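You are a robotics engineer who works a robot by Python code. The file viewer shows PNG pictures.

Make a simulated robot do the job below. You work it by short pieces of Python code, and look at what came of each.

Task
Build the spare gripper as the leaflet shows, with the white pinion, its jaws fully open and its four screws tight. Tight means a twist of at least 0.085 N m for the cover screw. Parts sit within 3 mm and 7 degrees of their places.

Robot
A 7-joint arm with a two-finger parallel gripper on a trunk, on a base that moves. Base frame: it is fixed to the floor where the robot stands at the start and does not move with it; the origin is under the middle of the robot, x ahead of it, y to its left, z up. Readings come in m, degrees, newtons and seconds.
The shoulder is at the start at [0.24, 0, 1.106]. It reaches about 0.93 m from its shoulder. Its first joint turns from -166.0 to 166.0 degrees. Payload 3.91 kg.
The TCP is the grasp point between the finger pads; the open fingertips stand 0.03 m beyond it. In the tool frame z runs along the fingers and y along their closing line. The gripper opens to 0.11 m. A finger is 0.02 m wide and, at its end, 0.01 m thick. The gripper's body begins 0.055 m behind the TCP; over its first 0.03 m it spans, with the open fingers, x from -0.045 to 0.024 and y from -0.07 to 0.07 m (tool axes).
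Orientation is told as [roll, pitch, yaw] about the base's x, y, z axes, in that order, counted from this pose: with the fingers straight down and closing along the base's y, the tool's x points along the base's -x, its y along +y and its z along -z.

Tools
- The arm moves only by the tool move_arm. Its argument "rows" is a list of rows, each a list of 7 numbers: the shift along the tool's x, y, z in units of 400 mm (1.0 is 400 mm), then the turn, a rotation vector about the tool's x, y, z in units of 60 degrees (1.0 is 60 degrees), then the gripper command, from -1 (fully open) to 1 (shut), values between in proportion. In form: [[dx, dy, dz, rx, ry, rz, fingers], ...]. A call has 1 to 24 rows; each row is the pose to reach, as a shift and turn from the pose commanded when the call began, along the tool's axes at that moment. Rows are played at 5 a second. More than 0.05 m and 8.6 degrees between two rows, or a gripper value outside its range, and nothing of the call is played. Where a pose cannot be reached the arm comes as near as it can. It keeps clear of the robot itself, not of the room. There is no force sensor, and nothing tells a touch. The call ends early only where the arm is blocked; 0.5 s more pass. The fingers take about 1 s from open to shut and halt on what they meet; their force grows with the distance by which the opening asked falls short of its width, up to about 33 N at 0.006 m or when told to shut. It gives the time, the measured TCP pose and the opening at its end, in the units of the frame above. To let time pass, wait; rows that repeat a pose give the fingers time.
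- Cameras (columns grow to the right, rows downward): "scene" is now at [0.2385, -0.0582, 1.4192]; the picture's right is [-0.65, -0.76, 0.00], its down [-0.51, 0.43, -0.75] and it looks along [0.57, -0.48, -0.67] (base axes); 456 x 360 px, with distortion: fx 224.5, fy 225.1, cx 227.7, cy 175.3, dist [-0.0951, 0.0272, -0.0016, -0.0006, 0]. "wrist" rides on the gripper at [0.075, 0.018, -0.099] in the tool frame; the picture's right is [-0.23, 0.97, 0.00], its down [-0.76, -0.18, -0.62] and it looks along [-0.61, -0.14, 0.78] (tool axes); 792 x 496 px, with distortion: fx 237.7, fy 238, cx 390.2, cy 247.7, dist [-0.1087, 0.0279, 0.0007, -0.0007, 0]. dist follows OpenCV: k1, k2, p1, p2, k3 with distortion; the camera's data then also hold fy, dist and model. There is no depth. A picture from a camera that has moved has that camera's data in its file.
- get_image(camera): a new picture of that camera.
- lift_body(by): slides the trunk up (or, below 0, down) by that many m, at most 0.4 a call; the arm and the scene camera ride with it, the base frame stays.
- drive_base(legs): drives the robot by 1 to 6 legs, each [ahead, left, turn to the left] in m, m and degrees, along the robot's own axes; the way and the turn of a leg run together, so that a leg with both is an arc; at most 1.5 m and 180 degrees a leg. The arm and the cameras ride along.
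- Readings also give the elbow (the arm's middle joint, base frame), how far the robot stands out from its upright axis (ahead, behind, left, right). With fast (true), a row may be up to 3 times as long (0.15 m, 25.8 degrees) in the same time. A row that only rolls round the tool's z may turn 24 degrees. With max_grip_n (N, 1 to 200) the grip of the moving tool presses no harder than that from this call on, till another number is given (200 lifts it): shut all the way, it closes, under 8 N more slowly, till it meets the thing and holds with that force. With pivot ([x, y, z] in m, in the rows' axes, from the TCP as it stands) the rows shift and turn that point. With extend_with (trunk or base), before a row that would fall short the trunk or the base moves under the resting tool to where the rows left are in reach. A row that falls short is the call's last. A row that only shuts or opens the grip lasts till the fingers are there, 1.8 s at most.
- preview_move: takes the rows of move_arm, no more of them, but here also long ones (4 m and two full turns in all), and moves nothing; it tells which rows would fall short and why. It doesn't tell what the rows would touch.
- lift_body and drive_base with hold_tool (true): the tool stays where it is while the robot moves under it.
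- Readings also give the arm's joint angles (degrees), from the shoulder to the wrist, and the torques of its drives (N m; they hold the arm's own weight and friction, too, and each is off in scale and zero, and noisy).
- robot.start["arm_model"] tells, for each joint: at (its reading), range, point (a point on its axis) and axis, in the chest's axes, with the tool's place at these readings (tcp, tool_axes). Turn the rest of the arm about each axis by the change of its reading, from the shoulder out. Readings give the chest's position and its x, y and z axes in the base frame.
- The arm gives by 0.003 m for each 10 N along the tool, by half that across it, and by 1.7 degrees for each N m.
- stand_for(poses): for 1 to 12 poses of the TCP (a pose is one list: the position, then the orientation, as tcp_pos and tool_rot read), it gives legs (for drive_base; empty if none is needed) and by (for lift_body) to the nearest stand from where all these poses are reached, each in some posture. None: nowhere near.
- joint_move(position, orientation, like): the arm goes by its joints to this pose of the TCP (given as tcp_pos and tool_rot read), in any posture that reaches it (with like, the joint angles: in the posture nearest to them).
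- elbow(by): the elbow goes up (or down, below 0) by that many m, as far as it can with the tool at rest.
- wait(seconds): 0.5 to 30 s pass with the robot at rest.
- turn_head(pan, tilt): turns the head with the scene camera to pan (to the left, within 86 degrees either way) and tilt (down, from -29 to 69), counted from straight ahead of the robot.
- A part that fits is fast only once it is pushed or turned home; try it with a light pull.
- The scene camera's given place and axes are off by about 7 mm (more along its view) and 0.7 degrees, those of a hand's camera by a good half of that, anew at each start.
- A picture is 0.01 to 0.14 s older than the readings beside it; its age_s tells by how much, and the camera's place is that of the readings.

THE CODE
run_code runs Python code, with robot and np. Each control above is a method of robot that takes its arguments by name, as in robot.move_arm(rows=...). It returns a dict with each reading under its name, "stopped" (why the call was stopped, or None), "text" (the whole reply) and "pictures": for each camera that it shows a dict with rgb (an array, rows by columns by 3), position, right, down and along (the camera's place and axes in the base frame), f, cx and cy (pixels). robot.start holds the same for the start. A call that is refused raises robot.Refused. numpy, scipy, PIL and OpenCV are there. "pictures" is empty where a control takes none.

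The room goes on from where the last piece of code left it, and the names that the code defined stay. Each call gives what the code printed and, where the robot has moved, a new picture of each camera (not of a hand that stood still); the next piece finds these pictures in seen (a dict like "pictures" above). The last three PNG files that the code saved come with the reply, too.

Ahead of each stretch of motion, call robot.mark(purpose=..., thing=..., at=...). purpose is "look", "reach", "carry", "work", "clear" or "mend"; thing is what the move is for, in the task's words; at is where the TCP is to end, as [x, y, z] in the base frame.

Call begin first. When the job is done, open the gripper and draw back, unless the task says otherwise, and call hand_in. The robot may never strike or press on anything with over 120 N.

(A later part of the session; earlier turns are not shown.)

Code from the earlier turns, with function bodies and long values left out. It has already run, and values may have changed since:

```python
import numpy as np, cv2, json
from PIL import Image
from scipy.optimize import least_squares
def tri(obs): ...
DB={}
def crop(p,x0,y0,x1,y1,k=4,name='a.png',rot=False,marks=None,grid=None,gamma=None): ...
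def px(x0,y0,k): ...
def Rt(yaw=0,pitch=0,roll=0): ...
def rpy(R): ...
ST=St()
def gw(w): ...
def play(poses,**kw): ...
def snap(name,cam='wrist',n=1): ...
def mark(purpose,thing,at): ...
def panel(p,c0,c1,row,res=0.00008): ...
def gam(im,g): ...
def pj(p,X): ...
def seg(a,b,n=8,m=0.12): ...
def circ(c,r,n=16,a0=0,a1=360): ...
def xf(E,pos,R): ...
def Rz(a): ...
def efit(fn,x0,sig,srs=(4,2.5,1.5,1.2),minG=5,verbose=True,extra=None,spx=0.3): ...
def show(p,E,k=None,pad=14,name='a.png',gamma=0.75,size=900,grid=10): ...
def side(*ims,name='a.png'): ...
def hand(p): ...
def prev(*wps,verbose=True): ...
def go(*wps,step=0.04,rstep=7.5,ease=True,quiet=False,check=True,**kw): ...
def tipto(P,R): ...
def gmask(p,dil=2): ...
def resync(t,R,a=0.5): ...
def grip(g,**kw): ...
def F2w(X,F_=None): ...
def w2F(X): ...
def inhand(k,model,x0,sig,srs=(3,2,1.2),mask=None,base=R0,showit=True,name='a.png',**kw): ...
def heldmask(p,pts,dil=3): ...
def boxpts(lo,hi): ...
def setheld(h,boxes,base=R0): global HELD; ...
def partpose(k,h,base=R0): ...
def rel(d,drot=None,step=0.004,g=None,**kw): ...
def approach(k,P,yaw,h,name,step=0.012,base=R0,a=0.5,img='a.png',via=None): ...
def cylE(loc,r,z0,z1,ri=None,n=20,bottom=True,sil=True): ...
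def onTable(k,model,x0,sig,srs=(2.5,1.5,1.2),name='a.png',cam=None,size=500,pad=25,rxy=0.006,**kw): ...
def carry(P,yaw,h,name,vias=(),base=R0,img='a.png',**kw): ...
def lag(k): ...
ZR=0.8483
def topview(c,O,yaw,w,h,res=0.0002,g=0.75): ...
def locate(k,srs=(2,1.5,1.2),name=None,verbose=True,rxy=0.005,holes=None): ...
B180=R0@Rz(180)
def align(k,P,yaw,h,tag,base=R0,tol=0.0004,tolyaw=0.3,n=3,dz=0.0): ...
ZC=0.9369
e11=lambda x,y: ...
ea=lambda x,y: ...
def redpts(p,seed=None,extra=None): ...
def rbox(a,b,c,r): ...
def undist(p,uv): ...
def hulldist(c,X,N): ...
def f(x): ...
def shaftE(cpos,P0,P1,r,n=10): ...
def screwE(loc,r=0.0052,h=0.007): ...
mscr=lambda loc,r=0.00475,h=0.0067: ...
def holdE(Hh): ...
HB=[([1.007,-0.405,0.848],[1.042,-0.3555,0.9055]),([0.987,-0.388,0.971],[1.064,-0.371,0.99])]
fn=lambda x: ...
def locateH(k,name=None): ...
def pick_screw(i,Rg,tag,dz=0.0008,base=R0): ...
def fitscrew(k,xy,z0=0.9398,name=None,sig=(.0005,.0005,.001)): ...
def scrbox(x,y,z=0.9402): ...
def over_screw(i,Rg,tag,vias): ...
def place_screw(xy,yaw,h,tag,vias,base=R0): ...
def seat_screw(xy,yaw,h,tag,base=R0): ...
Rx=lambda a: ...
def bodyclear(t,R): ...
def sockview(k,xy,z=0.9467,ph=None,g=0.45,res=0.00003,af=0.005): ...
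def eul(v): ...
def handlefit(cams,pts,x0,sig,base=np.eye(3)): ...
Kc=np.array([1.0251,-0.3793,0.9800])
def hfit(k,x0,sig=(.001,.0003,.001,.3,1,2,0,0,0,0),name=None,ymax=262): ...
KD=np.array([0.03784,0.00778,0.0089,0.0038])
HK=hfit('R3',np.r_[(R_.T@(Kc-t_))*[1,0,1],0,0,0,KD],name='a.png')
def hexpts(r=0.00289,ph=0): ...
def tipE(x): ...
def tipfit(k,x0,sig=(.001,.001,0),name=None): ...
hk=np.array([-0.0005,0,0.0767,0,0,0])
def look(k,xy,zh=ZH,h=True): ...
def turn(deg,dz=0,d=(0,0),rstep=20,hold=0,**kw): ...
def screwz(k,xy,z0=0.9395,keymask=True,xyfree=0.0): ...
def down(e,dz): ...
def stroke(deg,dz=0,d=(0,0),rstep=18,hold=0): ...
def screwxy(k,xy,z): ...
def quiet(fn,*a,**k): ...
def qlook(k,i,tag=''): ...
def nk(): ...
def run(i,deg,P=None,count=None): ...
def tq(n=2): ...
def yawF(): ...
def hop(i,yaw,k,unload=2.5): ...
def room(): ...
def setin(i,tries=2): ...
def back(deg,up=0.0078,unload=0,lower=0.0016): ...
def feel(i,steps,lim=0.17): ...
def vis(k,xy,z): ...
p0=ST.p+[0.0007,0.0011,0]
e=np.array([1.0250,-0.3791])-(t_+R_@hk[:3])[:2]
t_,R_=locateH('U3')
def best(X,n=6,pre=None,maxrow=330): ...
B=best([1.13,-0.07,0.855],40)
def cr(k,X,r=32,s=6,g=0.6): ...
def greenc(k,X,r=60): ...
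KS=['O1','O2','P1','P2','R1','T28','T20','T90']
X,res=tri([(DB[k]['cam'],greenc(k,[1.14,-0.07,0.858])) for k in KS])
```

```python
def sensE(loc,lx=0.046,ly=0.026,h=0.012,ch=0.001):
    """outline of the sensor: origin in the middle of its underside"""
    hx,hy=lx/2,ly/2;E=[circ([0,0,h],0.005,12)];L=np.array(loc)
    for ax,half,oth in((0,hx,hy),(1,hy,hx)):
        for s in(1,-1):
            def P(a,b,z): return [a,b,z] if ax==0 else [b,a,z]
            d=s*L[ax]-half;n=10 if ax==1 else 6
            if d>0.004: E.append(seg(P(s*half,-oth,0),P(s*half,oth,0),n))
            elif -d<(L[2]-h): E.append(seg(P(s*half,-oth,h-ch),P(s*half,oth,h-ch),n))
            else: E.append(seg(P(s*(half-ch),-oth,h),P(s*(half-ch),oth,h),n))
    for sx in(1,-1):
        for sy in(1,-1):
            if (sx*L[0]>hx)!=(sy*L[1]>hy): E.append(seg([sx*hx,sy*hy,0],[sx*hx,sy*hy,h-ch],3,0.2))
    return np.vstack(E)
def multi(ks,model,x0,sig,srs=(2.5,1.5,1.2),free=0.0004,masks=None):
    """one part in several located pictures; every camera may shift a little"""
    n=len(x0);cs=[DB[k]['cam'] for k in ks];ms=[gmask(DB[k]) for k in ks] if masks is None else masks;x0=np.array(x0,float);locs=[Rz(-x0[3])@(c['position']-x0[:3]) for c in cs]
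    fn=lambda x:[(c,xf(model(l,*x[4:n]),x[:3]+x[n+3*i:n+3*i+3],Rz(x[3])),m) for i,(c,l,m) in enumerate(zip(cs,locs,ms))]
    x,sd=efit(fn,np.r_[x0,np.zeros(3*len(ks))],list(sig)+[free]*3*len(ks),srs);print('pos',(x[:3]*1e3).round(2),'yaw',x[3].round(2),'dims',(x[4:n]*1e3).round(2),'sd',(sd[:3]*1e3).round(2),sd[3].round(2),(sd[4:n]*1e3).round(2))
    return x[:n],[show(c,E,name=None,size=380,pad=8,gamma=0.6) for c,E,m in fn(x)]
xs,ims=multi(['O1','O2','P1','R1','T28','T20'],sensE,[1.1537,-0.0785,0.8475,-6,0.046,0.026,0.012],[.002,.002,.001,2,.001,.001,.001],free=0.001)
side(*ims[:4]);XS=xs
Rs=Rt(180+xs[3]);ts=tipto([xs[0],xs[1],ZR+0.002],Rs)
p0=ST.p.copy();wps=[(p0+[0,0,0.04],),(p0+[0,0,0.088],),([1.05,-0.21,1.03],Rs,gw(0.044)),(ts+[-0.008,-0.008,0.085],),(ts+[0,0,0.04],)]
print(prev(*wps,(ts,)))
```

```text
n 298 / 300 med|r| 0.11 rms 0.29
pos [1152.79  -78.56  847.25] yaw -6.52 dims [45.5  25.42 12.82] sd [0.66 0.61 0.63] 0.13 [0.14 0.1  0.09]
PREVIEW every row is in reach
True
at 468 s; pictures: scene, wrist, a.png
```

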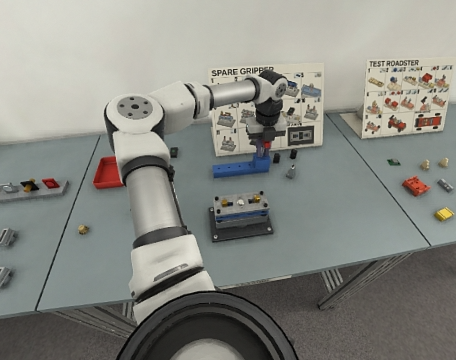

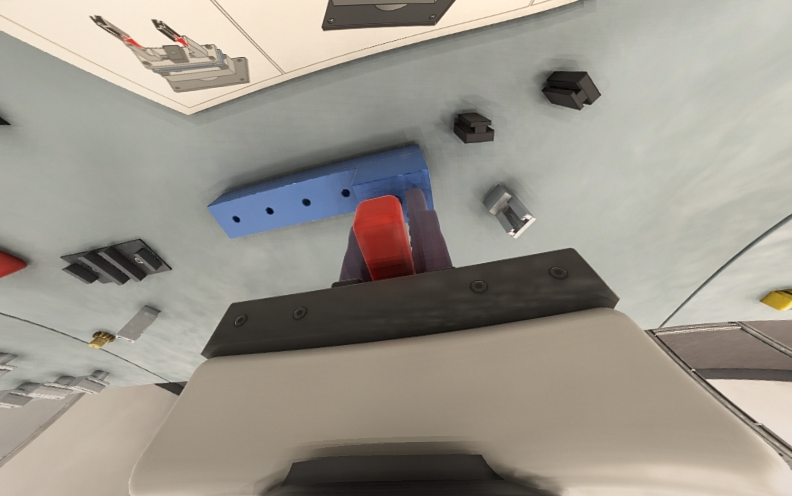

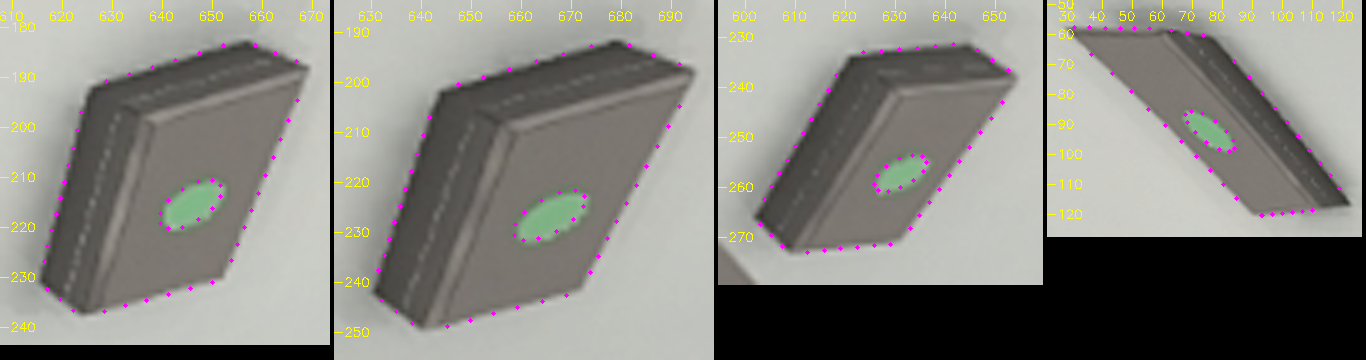

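```python
mark('clear','hex key',p0+[0,0,0.088])
play([(p0+[0,0,-0.0006],ST.R,ST.g)]+[(p0+[0,0,-0.0006],ST.R,gw(0.032))]*4+[(p0+[0,0,z],ST.R,gw(0.032)) for z in(0.008,0.028,0.05,0.072,0.09)],max_grip_n=200);HELD=[]
snap('U4');HB[:]=HB[:1]+[([0.987,-0.388,0.971],[1.064,-0.371,0.99])];locateH('U4');c=DB['U4']['cam']
y=handlefit([c],[undist(c,redpts(DB['U4'],pj(c,Kc)[0]))],np.r_[Kc,0,0,0,KD],[.002,.002,.001,.5,.5,3,0,0,0,0])
mark('reach','palm sensor',ts)
go(*wps[2:]);snap('V1');SD=XS[4:]
xs,im=onTable('V1',sensE,np.r_[XS[:2],ZR,XS[3:]],[.002,.002,.001,2,0,0,0]);
```

```text
U4 hand [1026.33 -379.86 1036.38] [   0.13   -0.19 -179.34] vis-read [ 1.4  1.3 -1.1] vis-cmd [ 0.2 -1.  -0.3] sd [0.33 0.26 0.48]
handle [1024.32 -379.15  979.08] [0.31 0.04 0.58] [37.84  7.78  8.9   3.8 ] sd [0.18 0.06 0.46] [0.39 0.45 0.13] n 92 med 0.09 mean -0.05
t 473.4 tcp [ 1.1531 -0.0801  0.9194] rpy [  0.1    0.   173.65] w 0.0445 err_mm [ 0.4 -1.5 -0.9] rot [-0.1   0.01  0.17] stop None
   q [-33.8, 96.4, 100.5, 51.9, 78.3, 85.7, -10.7] tau [-0.59, 20.02, -7.35, -0.42, 0.2, -0.07, -0.02] elbow [ 0.801 -0.007  1.147]
n 47 / 50 med|r| 0.14 rms 0.37
V1 pos [1151.98  -78.7   848.49] yaw -6.19 dims [45.5  25.42 12.82] sd [0.22 0.11 0.46] 0.26
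at 473 s; pictures: scene, wrist, a.png
```

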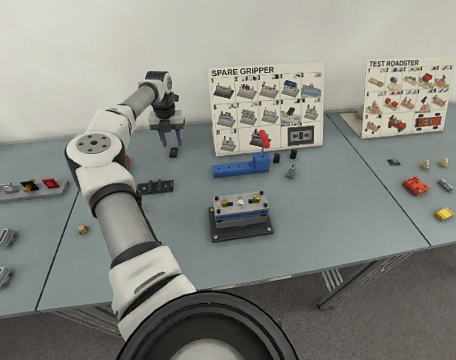

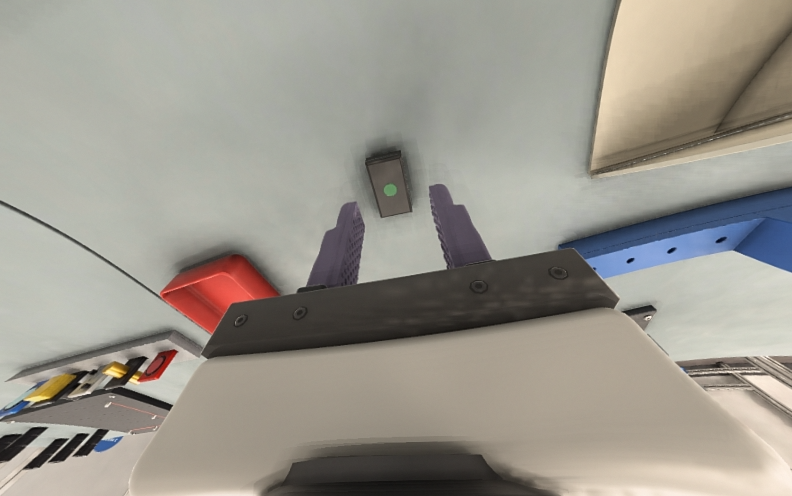

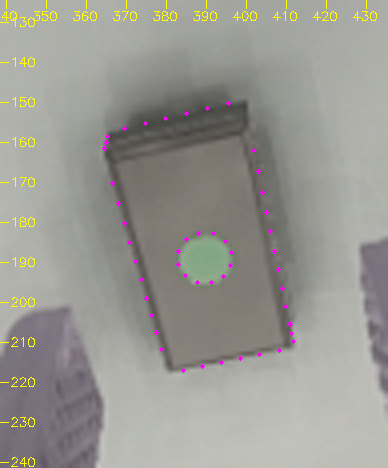

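```python
resync(*hand(DB['V1']),a=0.5);Rs=Rt(180+xs[3]);ts=tipto([xs[0],xs[1],xs[2]+0.0025],Rs)
go((ts+[0,0,0.015],Rs,gw(0.038)),(ts,),step=0.014,quiet=True);snap('V2')
msens=lambda loc:sensE(loc,*SD)
h0=np.r_[Rs.T@(xs[:3]-ts),0,0,0];print(h0)
h,im=inhand('V2',msens,h0,[.002,.002,.001,.3,.3,2],base=B180)
```

```text
[0.     0.     0.0325 0.     0.     0.    ]
n 44 / 50 med|r| 0.24 rms 0.46
V2 pos [ 1.3025  0.7983 33.585 ] rot [-0.01 -0.28  0.21] [] sd [0.25 0.09 0.4 ] [0.29 0.28 0.27]
at 474 s; pictures: scene, wrist, a.png
```

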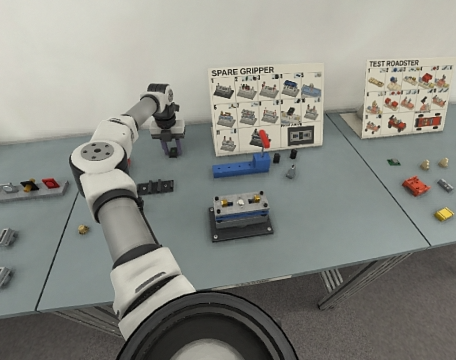

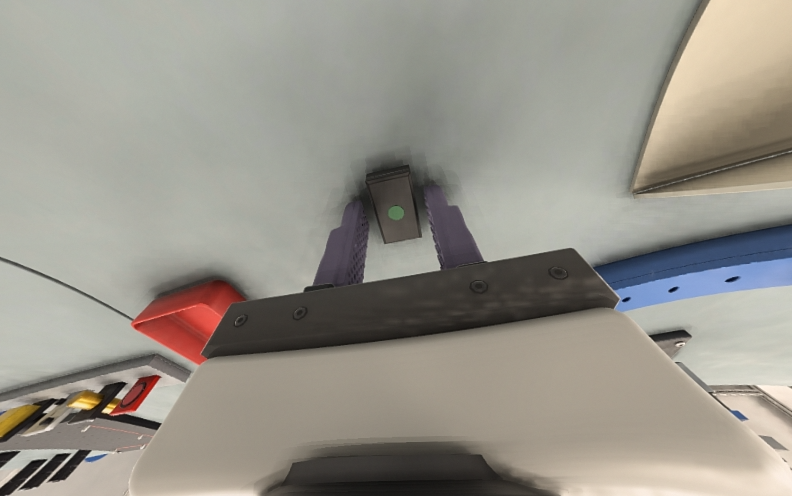

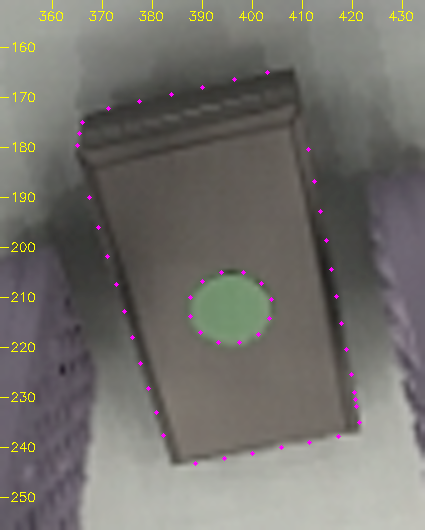

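```python
grip(1);snap('V3');h0=h.copy();h0[1]=0;h0[5]=0
hs,im=inhand('V3',msens,h0,[.001,.0005,.0005,.3,.5,1],base=B180,name=None);assert 0.021<ST.r['grip_width']<0.028
SBX=[([-0.023,-0.013,0],[0.023,0.013,0.013])];setheld(hs,SBX,B180)
mark('carry','palm sensor',F2w([0,0,ZC+hs[2]]))
p0=ST.p.copy()
carry([0,0,ZC+0.018],0,hs,'V4',vias=[(p0+[0,0,0.03],ST.R),([1.08,-0.12,0.985],),([0.87,-0.25,1.015],),(F2w([0.004,0.002,1.005]),)],base=B180,img='a.png')
hs2,im2=inhand('V4',msens,hs,[.001,.0005,.001,.3,1,1],base=B180,name=None);side(im,im2,name='b.png')
```

```text
grip 0.0253 None t 475.2
n 30 / 50 med|r| 0.15 rms 0.45
V3 pos [ 1.3108 -0.0062 33.9079] rot [-0.02 -0.61 -0.3 ] [] sd [0.19 0.12 0.31] [0.29 0.41 0.32]
V4 hand(F) [  0.33   3.24 988.69] rpy(F) [  -0.09   -0.9  -179.99] vis-read [ 2.   1.1 -1.3] [ 0.16  0.1  -0.1 ] vis-cmd [ 1.2  3.3 -0.1] n 168 rms 0.32
  part(F) mm [  1.11   3.31 954.77] rpy [ 0.07  0.29 -0.29]
n 36 / 50 med|r| 0.11 rms 0.29
V4 pos [ 1.7095  0.095  33.2199] rot [ 0.03 -2.37 -0.43] [] sd [0.2  0.1  0.33] [0.28 0.49 0.22]
at 478 s; pictures: scene, wrist, a.png, b.png
```

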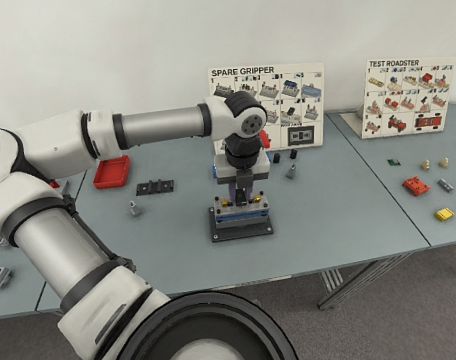

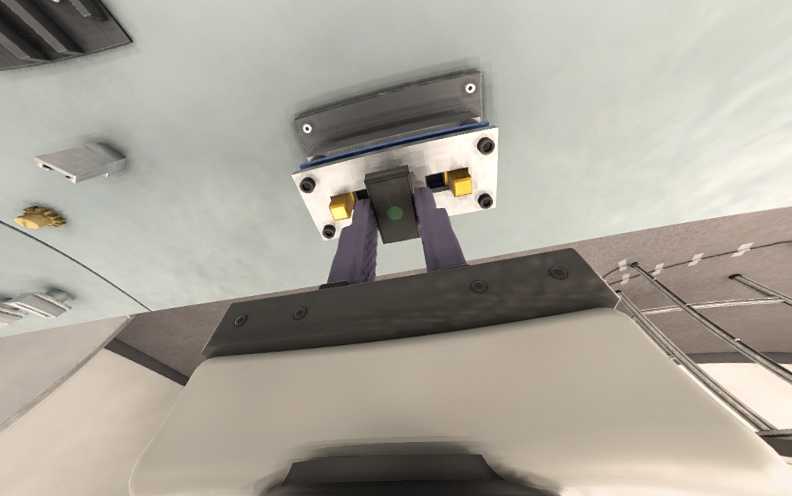

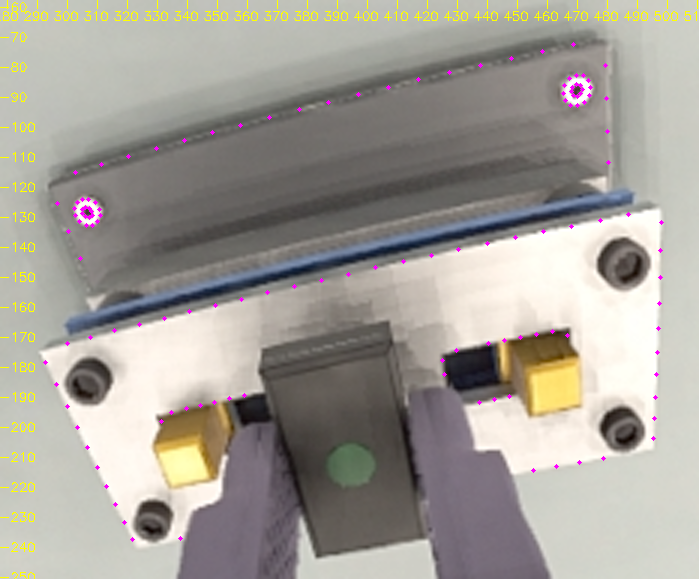

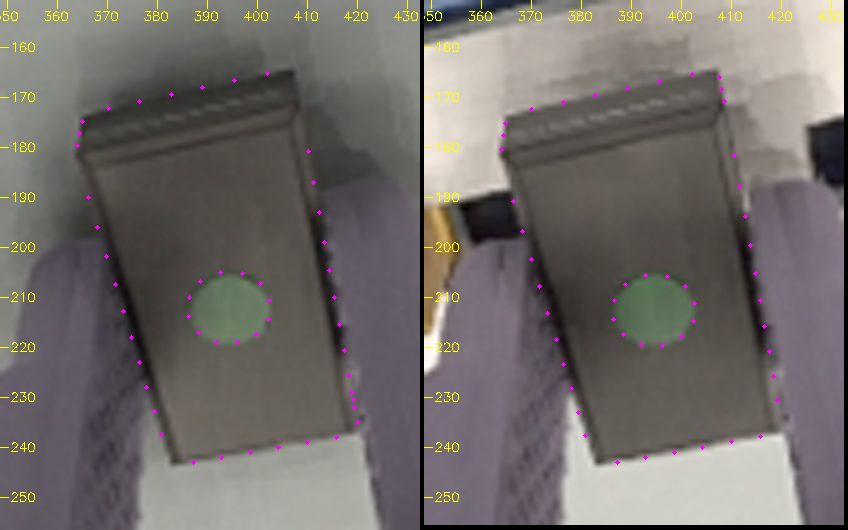

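```python
print('hand over table',[(k,round((hand(DB[k])[0][2]-ZR)*1e3,2),rpy(hand(DB[k])[1]).round(2)) for k in['V2','V3']])
for dims in[(0.0455,0.0254,0.0128),(0.0458,0.0258,0.0129),(0.046,0.026,0.013)]:
    for k in['V3','V4']:
        inhand(k,lambda loc:sensE(loc,*dims),np.r_[0.001,0,0.0338,0,0,0],[.001,.0005,.002,0,0,1],base=B180,name=None,verbose=False)
# pins
mpin=lambda loc,r,h:cylE(loc,r,0,h,None,n=12)
for sx in(1,-1):
    x,ims=multi(['Q4','Q4b','Q7','P7'],mpin,np.r_[F2w([sx*0.017,0,ZC]),0,0.002,0.004],[.001,.001,0,0,.0005,.002],free=0.0002,srs=(1.5,1.2));print(w2F(x[:3])*1e3)
side(*ims)
```

```text
hand over table [('V2', np.float64(34.58), array([  0.12,   0.02, 173.67])), ('V3', np.float64(34.72), array([  0.12,   0.03, 173.67]))]
V3 pos [ 1.0382 -0.077  34.3502] rot [ 0.    0.   -0.27] [] sd [0.2  0.11 0.34] [0.   0.   0.32]
V4 pos [ 0.9616 -0.1311 34.4391] rot [ 0.    0.   -0.11] [] sd [0.17 0.09 0.32] [0.   0.   0.26]
V3 pos [ 0.5358 -0.0962 35.3427] rot [ 0.    0.   -0.24] [] sd [0.2  0.11 0.34] [0.   0.   0.32]
V4 pos [ 0.4878 -0.1205 35.3551] rot [ 0.    0.   -0.12] [] sd [0.16 0.09 0.32] [0.   0.   0.26]
V3 pos [ 0.2196 -0.1087 35.99  ] rot [ 0.    0.   -0.25] [] sd [0.18 0.1  0.32] [0.   0.   0.27]
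V4 pos [ 0.1814 -0.1272 35.9515] rot [ 0.    0.   -0.16] [] sd [0.16 0.08 0.32] [0.   0.   0.23]
n 90 / 120 med|r| 0.14 rms 0.38
pos [ 845.98 -271.27  936.9 ] yaw 0.0 dims [1.7  4.98] sd [0.13 0.12 0.  ] 0.0 [0.03 0.15]
[ 17.2904   0.1406 936.9   ]
n 117 / 120 med|r| 0.15 rms 0.33
pos [ 811.75 -271.6   936.9 ] yaw 0.0 dims [1.79 4.91] sd [0.12 0.11 0.  ] 0.0 [0.03 0.12]
[-16.9401   0.1573 936.9   ]
at 478 s; pictures: a.png
```

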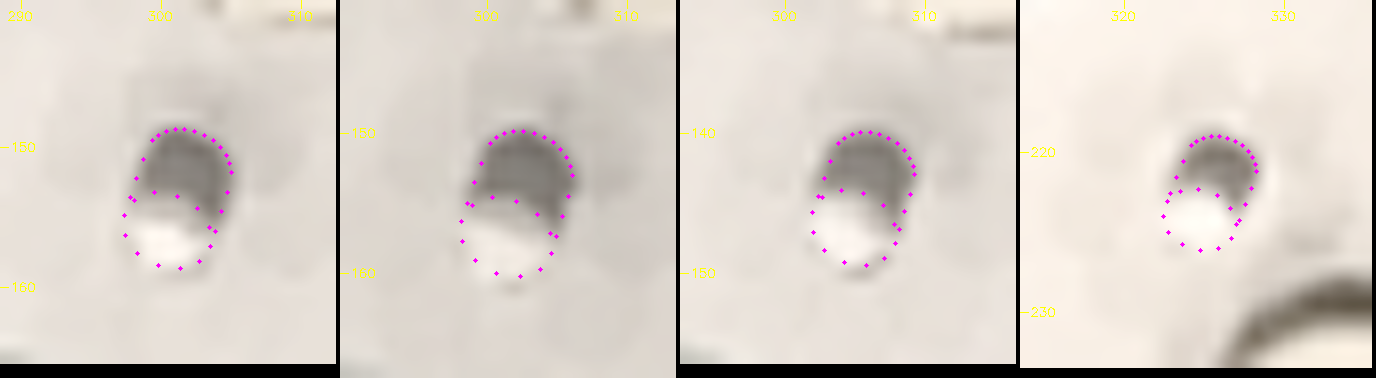

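```python
hs=np.array([0.0008,-0.0001,0.0347,0,0,-0.15]);setheld(hs,SBX,B180)
approach('V4',[0.0001,0.0001,ZC+0.0085],0,hs,'V5',step=0.004,img=None,base=B180,a=0.7,via=0.004)
k=align('V5',[0.0001,0.0001,0],0,hs,'V5a',base=B180,tol=0.0005,tolyaw=0.5,n=1,dz=-0.0005);print(k)
```

```text
V5 hand(F) [ -0.77  -0.64 980.06] rpy(F) [  0.01  -0.09 179.95] vis-read [ 1.   1.4 -2. ] [ 0.13  0.11 -0.12] vis-cmd [-0.1 -0.6 -0. ] n 173 rms 0.33
   tau [0.03, 10.41, -8.37, -1.16, 0.24, -0.04, 0.02] w 0.0253
  part(F) mm [ -0.03  -0.54 945.36] rpy [-0.01  0.09 -0.2 ]
  part(F) mm [ -0.03  -0.54 945.36] rpy [-0.01  0.09 -0.2 ]
V5a_0 hand(F) [ -0.59   0.4  980.1 ] rpy(F) [   0.07   -0.11 -179.43] vis-read [ 2.   1.7 -1.2] [ 0.15  0.12 -0.09] vis-cmd [-0.  -0.2  0.5] n 170 rms 0.35
  part(F) mm [  0.14   0.47 945.4 ] rpy [-0.07  0.11  0.42]
V5a_0
at 480 s; pictures: scene, wrist
```

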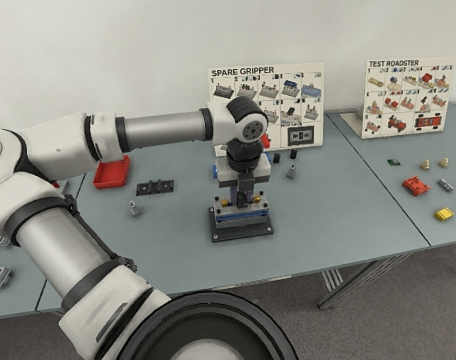

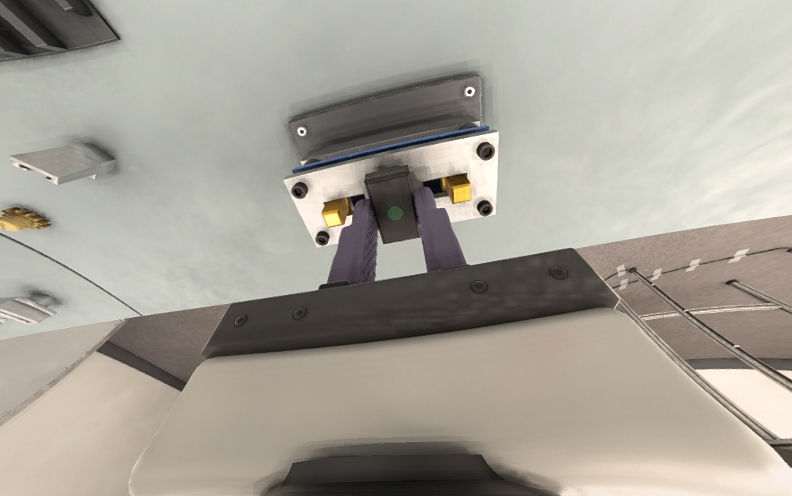

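```python
rel([0,-0.0002,-0.0068],step=0.002,quiet=True);snap('V6');locate('V6');partpose('V6',hs,B180);print(lag('V6'),ST.r['joint torques'])
inhand('V6',msens,hs,[.001,.0005,.002,0,0,1],base=B180,name='a.png',verbose=False);
```

```text
V6 hand(F) [ -0.72   0.01 975.6 ] rpy(F) [   0.05   -0.02 -179.65] vis-read [ 2.3  0.9 -1.4] [ 0.1   0.14 -0.08] vis-cmd [-0.1 -0.4  2.8] n 166 rms 0.35
  part(F) mm [  0.07   0.08 940.9 ] rpy [-0.05  0.02  0.2 ]
[-0.1387 -0.437   2.7975] [-0.11, 9.72, -5.84, -0.89, 0.22, -0.11, -0.1]
V6 pos [ 0.9894 -0.1391 34.5258] rot [ 0.    0.   -0.12] [] sd [0.2  0.1  0.34] [0.   0.   0.26]
at 481 s; pictures: scene, wrist, a.png
```

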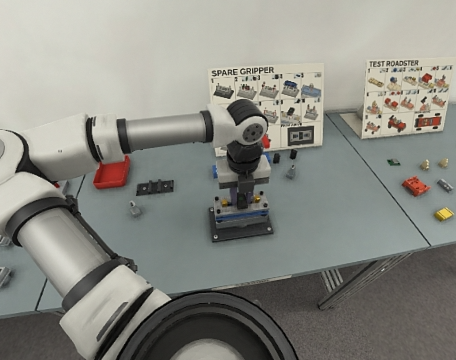

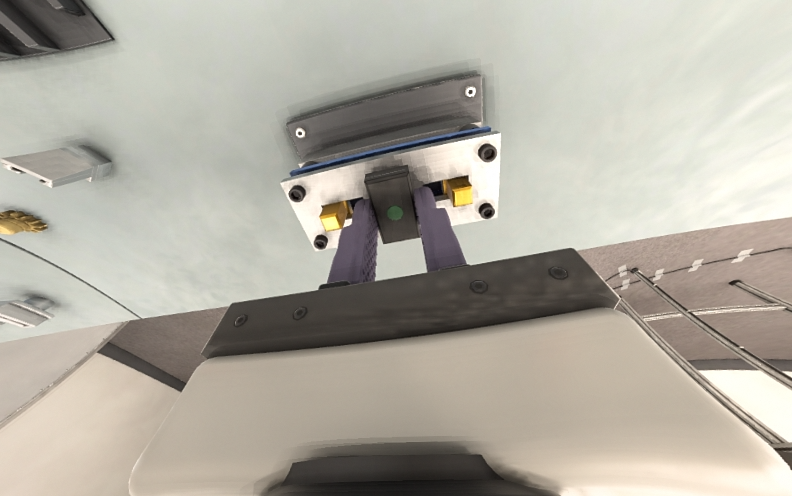

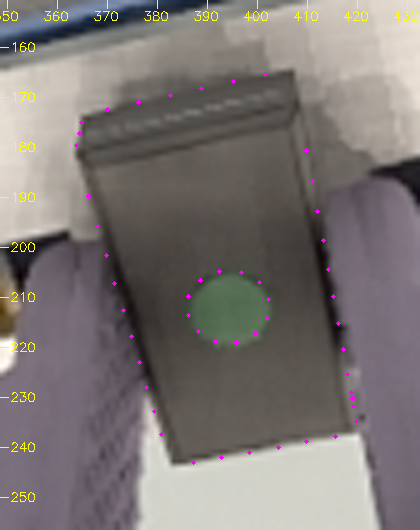

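```python
mark('work','palm sensor',F2w([0,0,ZC+hs[2]]))
rel([0,0,-0.003],step=0.0015,quiet=True);snap('V7');locate('V7');partpose('V7',hs,B180);print(lag('V7'),ST.r['joint torques'])
inhand('V7',msens,hs,[.001,.0005,.002,0,0,1],base=B180,name='a.png',verbose=False);
```

```text
V7 hand(F) [ -0.66  -0.05 972.9 ] rpy(F) [   0.05   -0.02 -179.64] vis-read [ 1.7  2.4 -1.3] [ 0.02  0.17 -0.08] vis-cmd [-0.1 -0.5  3.1] n 168 rms 0.37
  part(F) mm [  0.12   0.03 938.2 ] rpy [-0.05  0.02  0.21]
[-0.0859 -0.4937  3.1001] [0.0, 9.79, -6.26, -0.55, 0.19, -0.13, -0.08]
V7 pos [ 1.0185 -0.1352 34.4722] rot [ 0.    0.   -0.15] [] sd [0.16 0.09 0.31] [0.   0.   0.26]
at 482 s; pictures: scene, wrist, a.png
```

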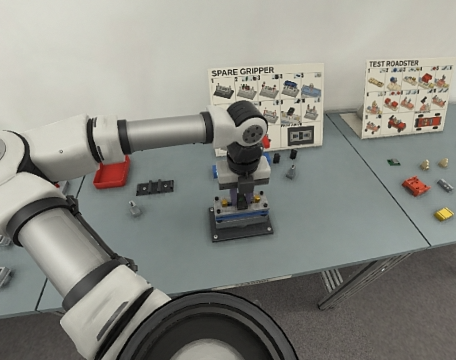

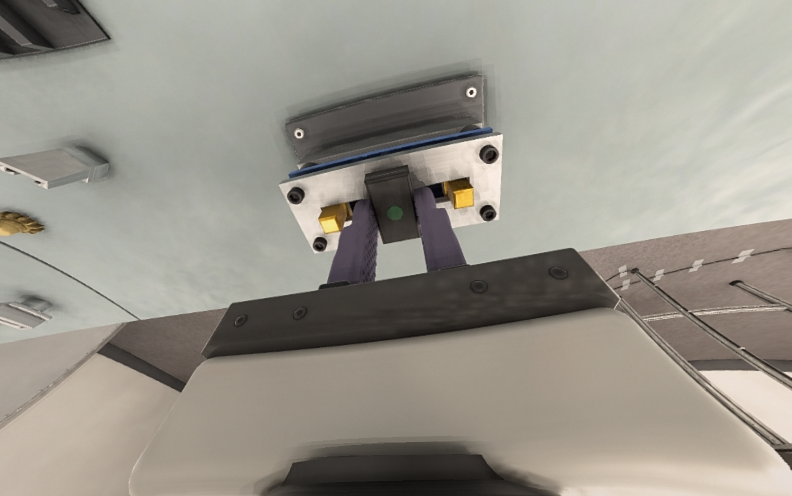

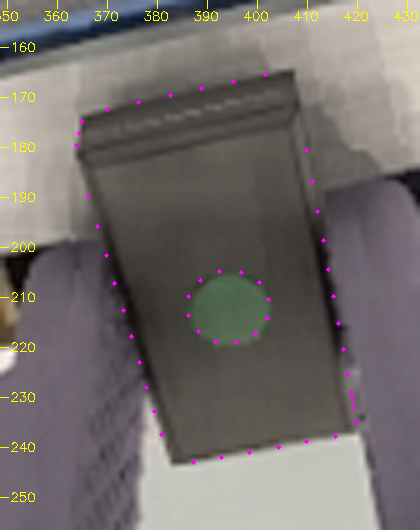

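```python
rel([0,0,-0.004],step=0.0015,quiet=True);snap('V8');locate('V8');partpose('V8',hs,B180);print(lag('V8'),ST.r['joint torques'])
inhand('V8',msens,hs,[.001,.0005,.002,0,0,1],base=B180,name='a.png',verbose=False);
```

```text
V8 hand(F) [ -0.66  -0.04 971.91] rpy(F) [   0.04   -0.06 -179.67] vis-read [ 2.1  1.9 -1.9] [ 0.1   0.12 -0.11] vis-cmd [-0.1 -0.5  6.1] n 167 rms 0.38
  part(F) mm [  0.1    0.04 937.21] rpy [-0.04  0.06  0.18]
[-0.085  -0.4823  6.1147] [0.62, 8.35, -3.09, -0.35, 0.16, -0.28, -0.05]
V8 pos [ 1.0167 -0.1129 34.4838] rot [ 0.    0.   -0.14] [] sd [0.16 0.1  0.31] [0.   0.   0.27]
at 483 s; pictures: scene, wrist, a.png
```

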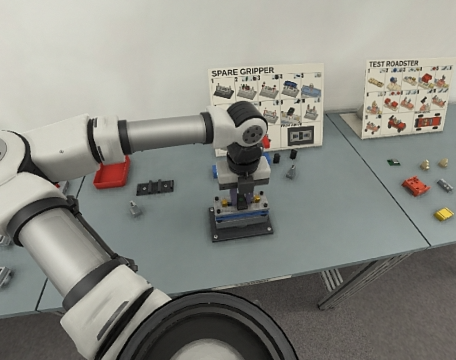

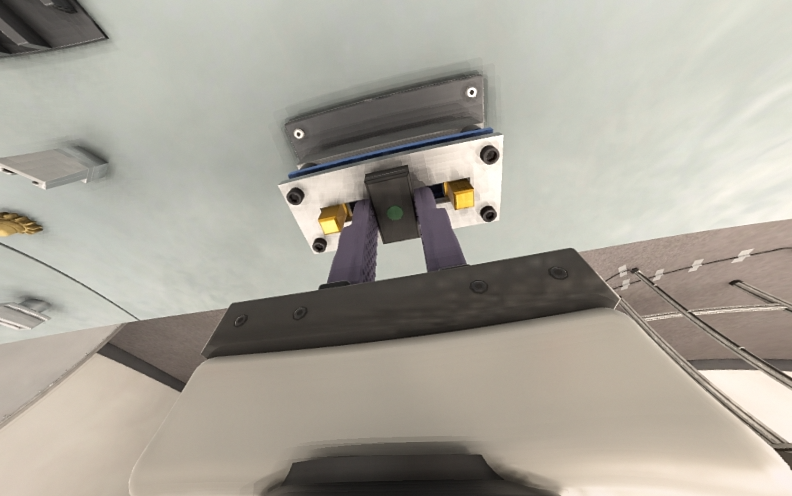

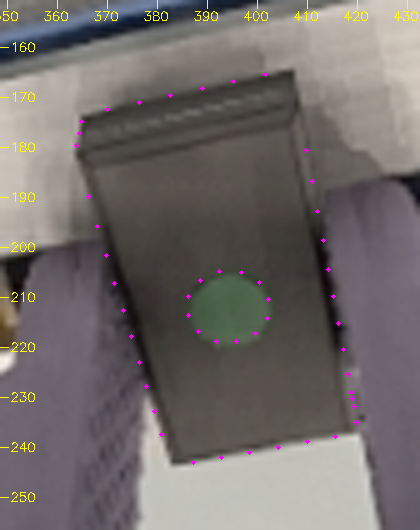

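```python
B1=best([0.89,0.03,0.87],60);print(B1)
B2=best([0.972,-0.466,0.87],60);print(B2)
def spread(B,n=6):
    out=[]
    for b in B:
        if all(abs((b[3]-o[3]+180)%360-180)>14 or abs(b[0]-o[0])>0.2 for o in out): out.append(b)
    return out[:n]
S1_=spread(B1);S2_=spread(B2);print(S1_,S2_)
side(*[cr(b[1],[0.89,0.03,0.87],45,4) for b in S1_[:4]],name='a.png');side(*[cr(b[1],[0.972,-0.466,0.872],45,4) for b in S2_[:4]],name='b.png')
```

```text
[(np.float64(0.334), 'B5', [719, 195], -118), (np.float64(0.336), 'P5', [663, 158], -125), (np.float64(0.336), 'P6', [664, 158], -125), (np.float64(0.337), 'B4', [708, 192], -117), (np.float64(0.345), 'P4', [650, 155], -125), (np.float64(0.35), 'B3', [682, 180], -118), (np.float64(0.35), 'P7', [643, 153], -125), (np.float64(0.351), 'T32', [631, 109], -117), (np.float64(0.354), 'T57', [652, 83], -126), (np.float64(0.355), 'T18', [167, 149], -83), (np.float64(0.356), 'T31', [620, 137], -117), (np.float64(0.36), 'B6', [662, 176], -118), (np.float64(0.36), 'T56', [635, 123], -126), (np.float64(0.362), 'T12', [609, 158], -116), (np.float64(0.362), 'T30', [608, 158], -116), (np.float64(0.364), 'T24', [604, 169], -116), (np.float64(0.367), 'T29', [605, 156], -116), (np.float64(0.372), 'B2', [646, 169], -118), (np.float64(0.372), 'T51', [606, 180], -124), (np.float64(0.373), 'I9', [730, 174], -115), (np.float64(0.373), 'T55', [605, 180], -124), (np.float64(0.375), 'I8', [726, 172], -114), (np.float64(0.375), 'V8', [74, 177], -88), (np.float64(0.376), 'V7', [75, 177], -88), (np.float64(0.377), 'I7', [719, 173], -115), (np.float64(0.377), 'T54', [600, 179], -124), (np.float64(0.377), 'V6', [79, 176], -88), (np.float64(0.379), 'V5a_0', [83, 173], -88), (np.float64(0.38), 'I6', [712, 169], -115), (np.float64(0.381), 'T19', [234, 241],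 -86), (np.float64(0.381), 'V5', [85, 177], -88), (np.float64(0.382), 'I5', [697, 165], -115), (np.float64(0.382), 'V4', [97, 172], -88), (np.float64(0.388), 'I10', [692, 165], -114), (np.float64(0.422), 'K4', [741, 162], -112), (np.float64(0.427), 'K10', [730, 157], -112), (np.float64(0.454), 'T72', [741, 136], -114), (np.float64(0.503), 'R3', [145, 328], -64), (np.float64(0.503), 'U3', [143, 327], -64), (np.float64(0.505), 'R2', [147, 324], -64), (np.float64(0.517), 'U2', [162, 310], -64), (np.float64(0.522), 'U1', [165, 304], -64), (np.float64(0.54), 'R1', [179, 286], -64), (np.float64(0.543), 'U4', [182, 283], -64)]
[(np.float64(0.224), 'P2', [147, 188], 97), (np.float64(0.224), 'P3', [147, 188], 97), (np.float64(0.232), 'R3', [501, 216], 31), (np.float64(0.232), 'U3', [500, 217], 30), (np.float64(0.235), 'R2', [498, 212], 31), (np.float64(0.237), 'P1', [164, 177], 96), (np.float64(0.259), 'U2', [488, 199], 30), (np.float64(0.267), 'O2', [158, 256], 94), (np.float64(0.267), 'O3', [158, 256], 94), (np.float64(0.267), 'U1', [483, 194], 30), (np.float64(0.278), 'O1', [171, 242], 93), (np.float64(0.284), 'Q4', [671, 21], 111), (np.float64(0.297), 'R12', [214, 49], 156), (np.float64(0.302), 'R1', [471, 178], 31), (np.float64(0.308), 'U4', [471, 178], 30), (np.float64(0.319), 'T80', [561, 146], 110), (np.float64(0.319), 'T83', [562, 147], 110), (np.float64(0.323), 'R6', [558, 150], 111), (np.float64(0.323), 'T77', [556, 161], 111), (np.float64(0.323), 'T79', [558, 144], 110), (np.float64(0.324), 'T82', [559, 145], 110), (np.float64(0.325), 'R11', [554, 160], 111), (np.float64(0.328), 'R5', [555, 150], 111), (np.float64(0.329), 'T71', [596, 116], 120), (np.float64(0.33), 'R14', [551, 159], 111), (np.float64(0.33), 'T65', [595, 116], 120), (np.float64(0.33), 'T68', [596, 115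], 121), (np.float64(0.33), 'T76', [551, 160], 111), (np.float64(0.331), 'T62', [594, 117], 120), (np.float64(0.332), 'R10', [551, 158], 111), (np.float64(0.333), 'T70', [592, 115], 120), (np.float64(0.334), 'T64', [591, 117], 120), (np.float64(0.334), 'T67', [592, 115], 120), (np.float64(0.335), 'T61', [590, 115], 120), (np.float64(0.343), 'F5', [50, 137], 131), (np.float64(0.344), 'T59', [574, 168], 122), (np.float64(0.349), 'F4', [73, 136], 131), (np.float64(0.35), 'T58', [570, 166], 122), (np.float64(0.353), 'R4', [540, 144], 111), (np.float64(0.362), 'N7', [130, 213], 130), (np.float64(0.364), 'N6', [133, 213], 130), (np.float64(0.373), 'N5', [145, 207], 130), (np.float64(0.375), 'N8', [147, 203], 130), (np.float64(0.385), 'T17', [648, 146], 101), (np.float64(0.386), 'T23', [151, 176], 131), (np.float64(0.39), 'T11', [160, 187], 130), (np.float64(0.393), 'B1', [158, 142], 135), (np.float64(0.403), 'T50', [145, 188], 136), (np.float64(0.41), 'T34', [635, 184], 110), (np.float64(0.413), 'T24', [234, 264], 127), (np.float64(0.413), 'T33', [630, 184], 109), (np.float64(0.414), 'T30', [240, 270], 127), (np.float64(0.415), 'T12', [242, 270], 127), (np.float64(0.418), 'T29', [243, 266], 127), (np.float64(0.419), 'T31', [256, 279], 126)]
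[(np.float64(0.334), 'B5', [719, 195], -118), (np.float64(0.355), 'T18', [167, 149], -83), (np.float64(0.503), 'R3', [145, 328], -64)] [(np.float64(0.224), 'P2', [147, 188], 97), (np.float64(0.232), 'R3', [501, 216], 31), (np.float64(0.297), 'R12', [214, 49], 156), (np.float64(0.329), 'T71', [596, 116], 120), (np.float64(0.393), 'B1', [158, 142], 135)]
at 483 s; pictures: a.png, b.png
```

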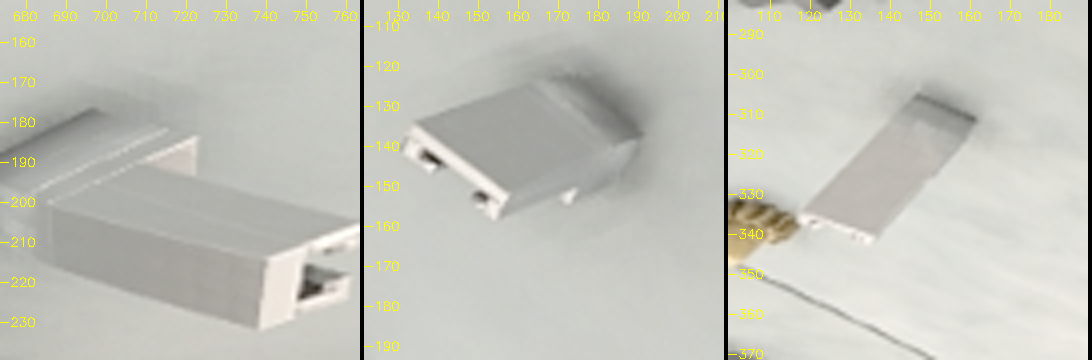

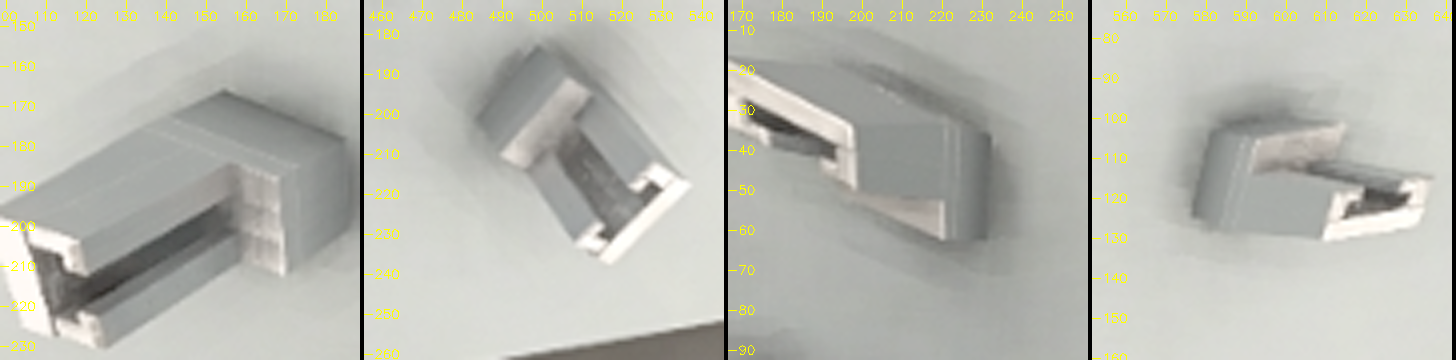

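```python
a=crop(DB['P2'],90,160,192,236,9,None,grid=10,gamma=0.9);b=crop(DB['R3'],478,178,544,242,10,None,grid=10,gamma=0.9);side(a,b,name='a.png')
a=crop(DB['T80'],535,125,595,180,12,None,grid=10,gamma=0.9);b=crop(DB['R12'],155,10,240,70,10,None,grid=10,gamma=0.9);side(a,b,name='b.png')
a=crop(DB['Q4'],620,0,780,60,9,'c.png',grid=10,gamma=0.9)
```

```text
at 483 s; pictures: a.png, b.png, c.png
```

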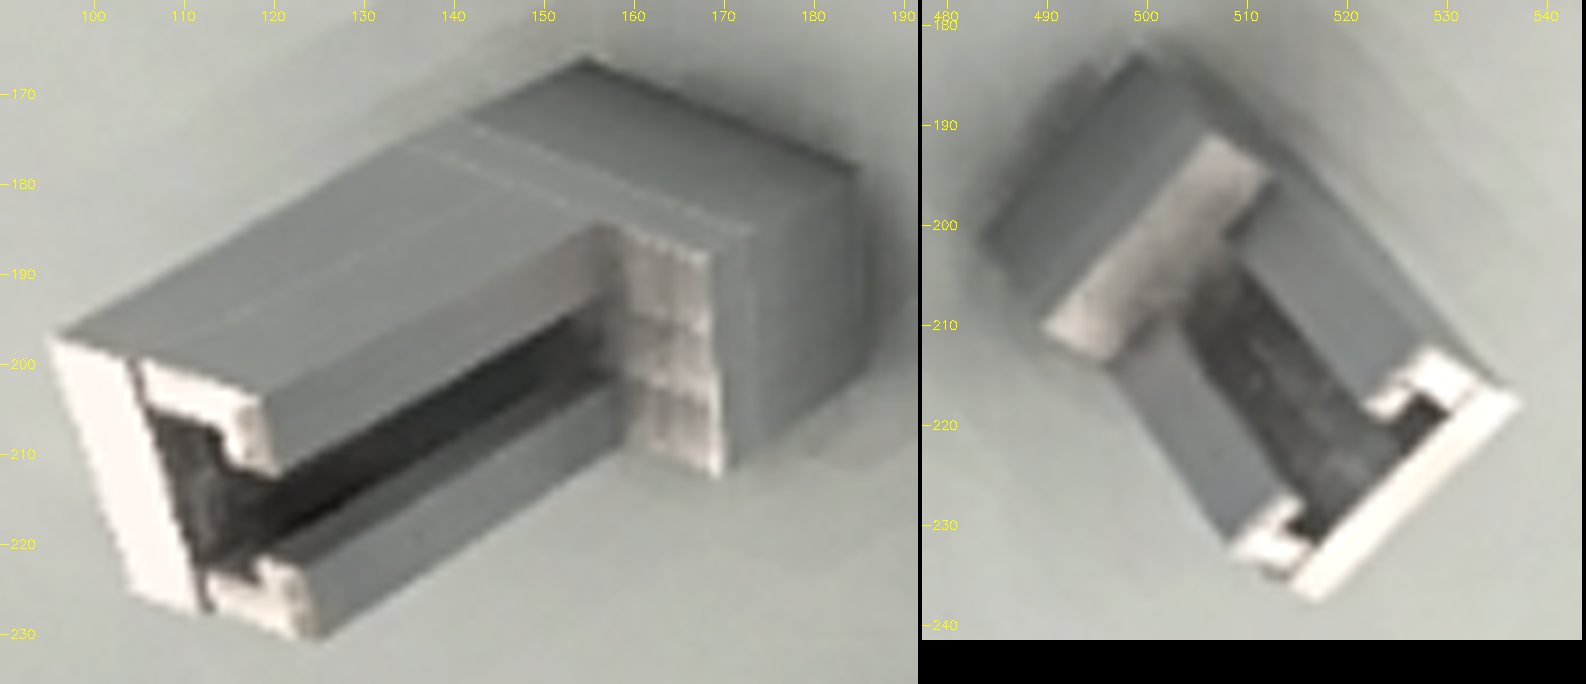

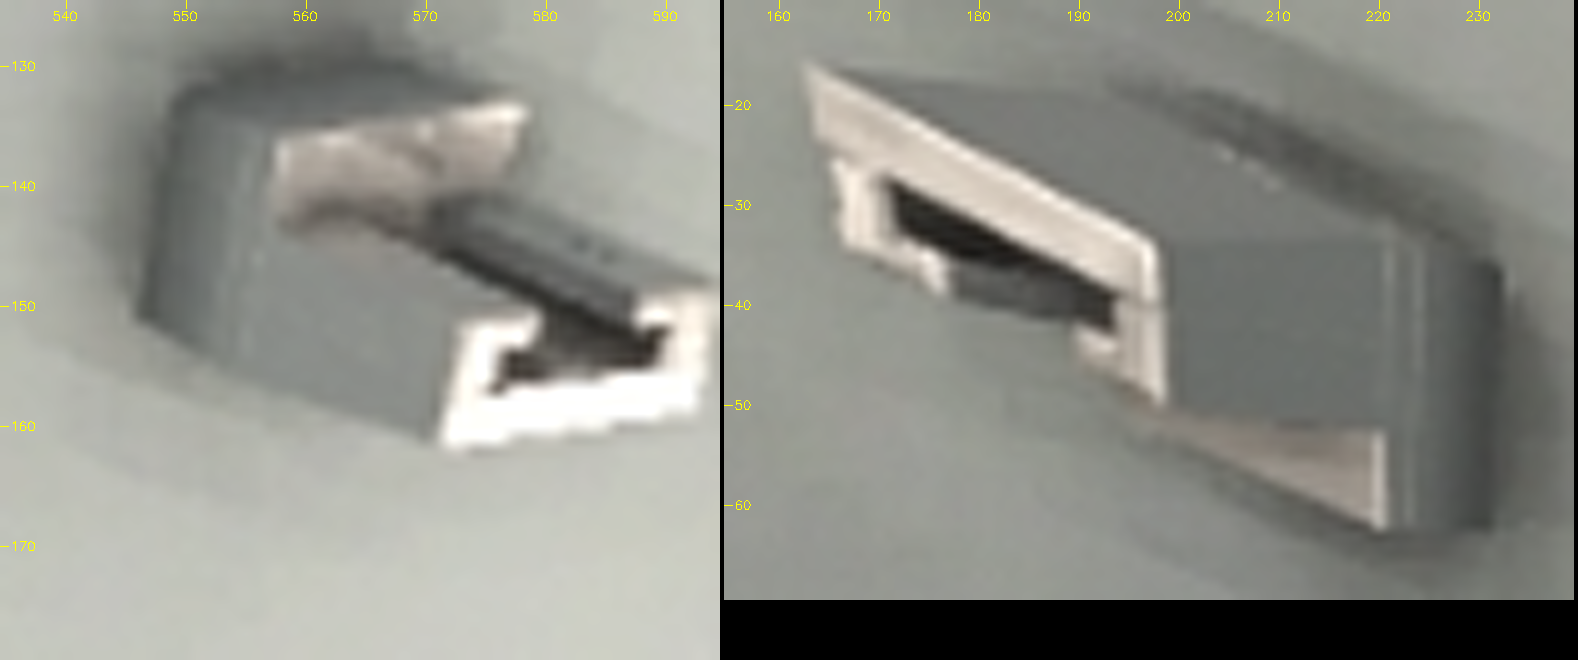

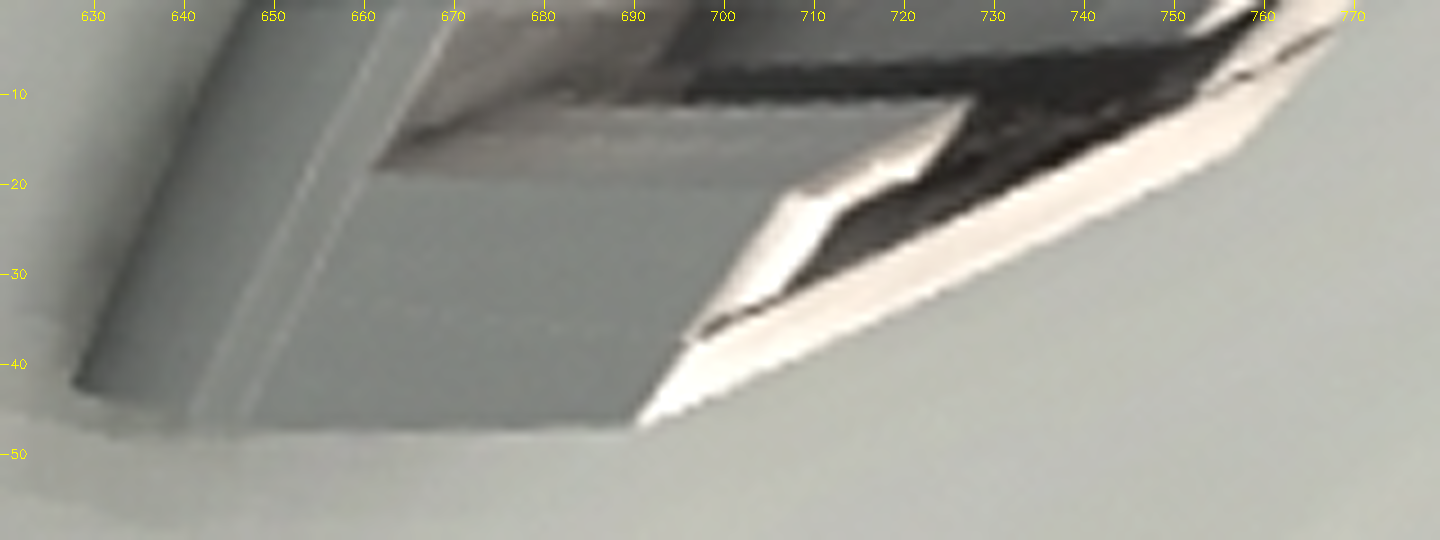

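```python
a=px(90,160,9);b=px(478,178,10);c_=px(535,125,12);d_=px(620,0,9)
# local frame: x across, y to the back, z up.  s=+1/-1 side
def fp(n,s,G):
    W,D,Hb,Ht,yf,yb=G
    return {'bf':[s*W/2,-D/2,0],'bb':[s*W/2,D/2,0],'lf':[s*W/2,-D/2,Hb],'lj':[s*W/2,yf,Hb],'tf':[s*W/2,yf,Ht],'tb':[s*W/2,yb,Ht]}[n]
obs=[('P2','tb',1,a(50,338)),('P2','tb',-1,a(132,593)),('P2','tf',1,a(260,397)),('P2','tf',-1,a(318,640)),('P2','bb',1,a(585,58)),('P2','bf',1,a(860,165)),('P2','bf',-1,a(868,370)),('P2','lf',1,a(712,255)),('P2','lf',-1,a(724,477)),('P2','lj',1,a(603,224)),
('R3','lf',-1,b(293,133)),('R3','lf',1,b(120,326)),('R3','bf',-1,b(218,53)),('R3','bf',1,b(56,240)),('R3','tb',-1,b(601,402)),('R3','tb',1,b(392,602)),('R3','tf',-1,b(510,344)),('R3','tf',1,b(304,548)),
('T80','tb',1,c_(440,448)),('T80','tf',1,c_(462,320)),('T80','lf',1,c_(274,143)),('T80','lf',-1,c_(530,103)),('T80','bb',1,c_(137,318)),
('Q4','bb',1,d_(73,385)),('Q4','tb',1,d_(635,428)),('Q4','tf',1,d_(786,190)),('Q4','lj',1,d_(372,170))]
KS=['P2','R3','T80','Q4']
def f(x):
    r=[pj(DB[k]['cam'],Rz(x[3])@fp(n,s,x[4:10])+x[:3]+x[10+3*KS.index(k):13+3*KS.index(k)])[0]-uv for k,n,s,uv in obs]
    return np.r_[np.ravel(r)/0.4,x[10:]/0.0008]
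o=least_squares(f,np.r_[0.975,-0.465,0.848,120,0.022,0.02,0.018,0.05,-0.004,0.008,np.zeros(12)],x_scale='jac');x=o.x
print(x[:3],x[3],x[4:10]*1e3,x[10:]*1e3,np.abs(o.fun[:-12]).max()*0.4,o.fun[:-12].std()*0.4)
XF2=x[:4].copy();G0=x[4:10].copy()
side(*[topview(DB[k]['cam'],x[:3]+[0,0,G0[3]]+x[10+3*KS.index(k):13+3*KS.index(k)],x[3],0.036,0.036,0.00009,1.2) for k in['P2','R3','T80']])
```

```text
[ 0.9779 -0.4728  0.8466] 139.1627989397323 [22.0468 21.8203 17.9166 47.4854 -3.4034  7.1423] [ 0.1619  0.1784  0.139   0.0284  0.0455  0.2844 -0.1354 -0.1414  0.1398 -0.0549 -0.0825 -0.5632] 1.0190636478234296 0.4100221836470563
at 483 s; pictures: a.png
```

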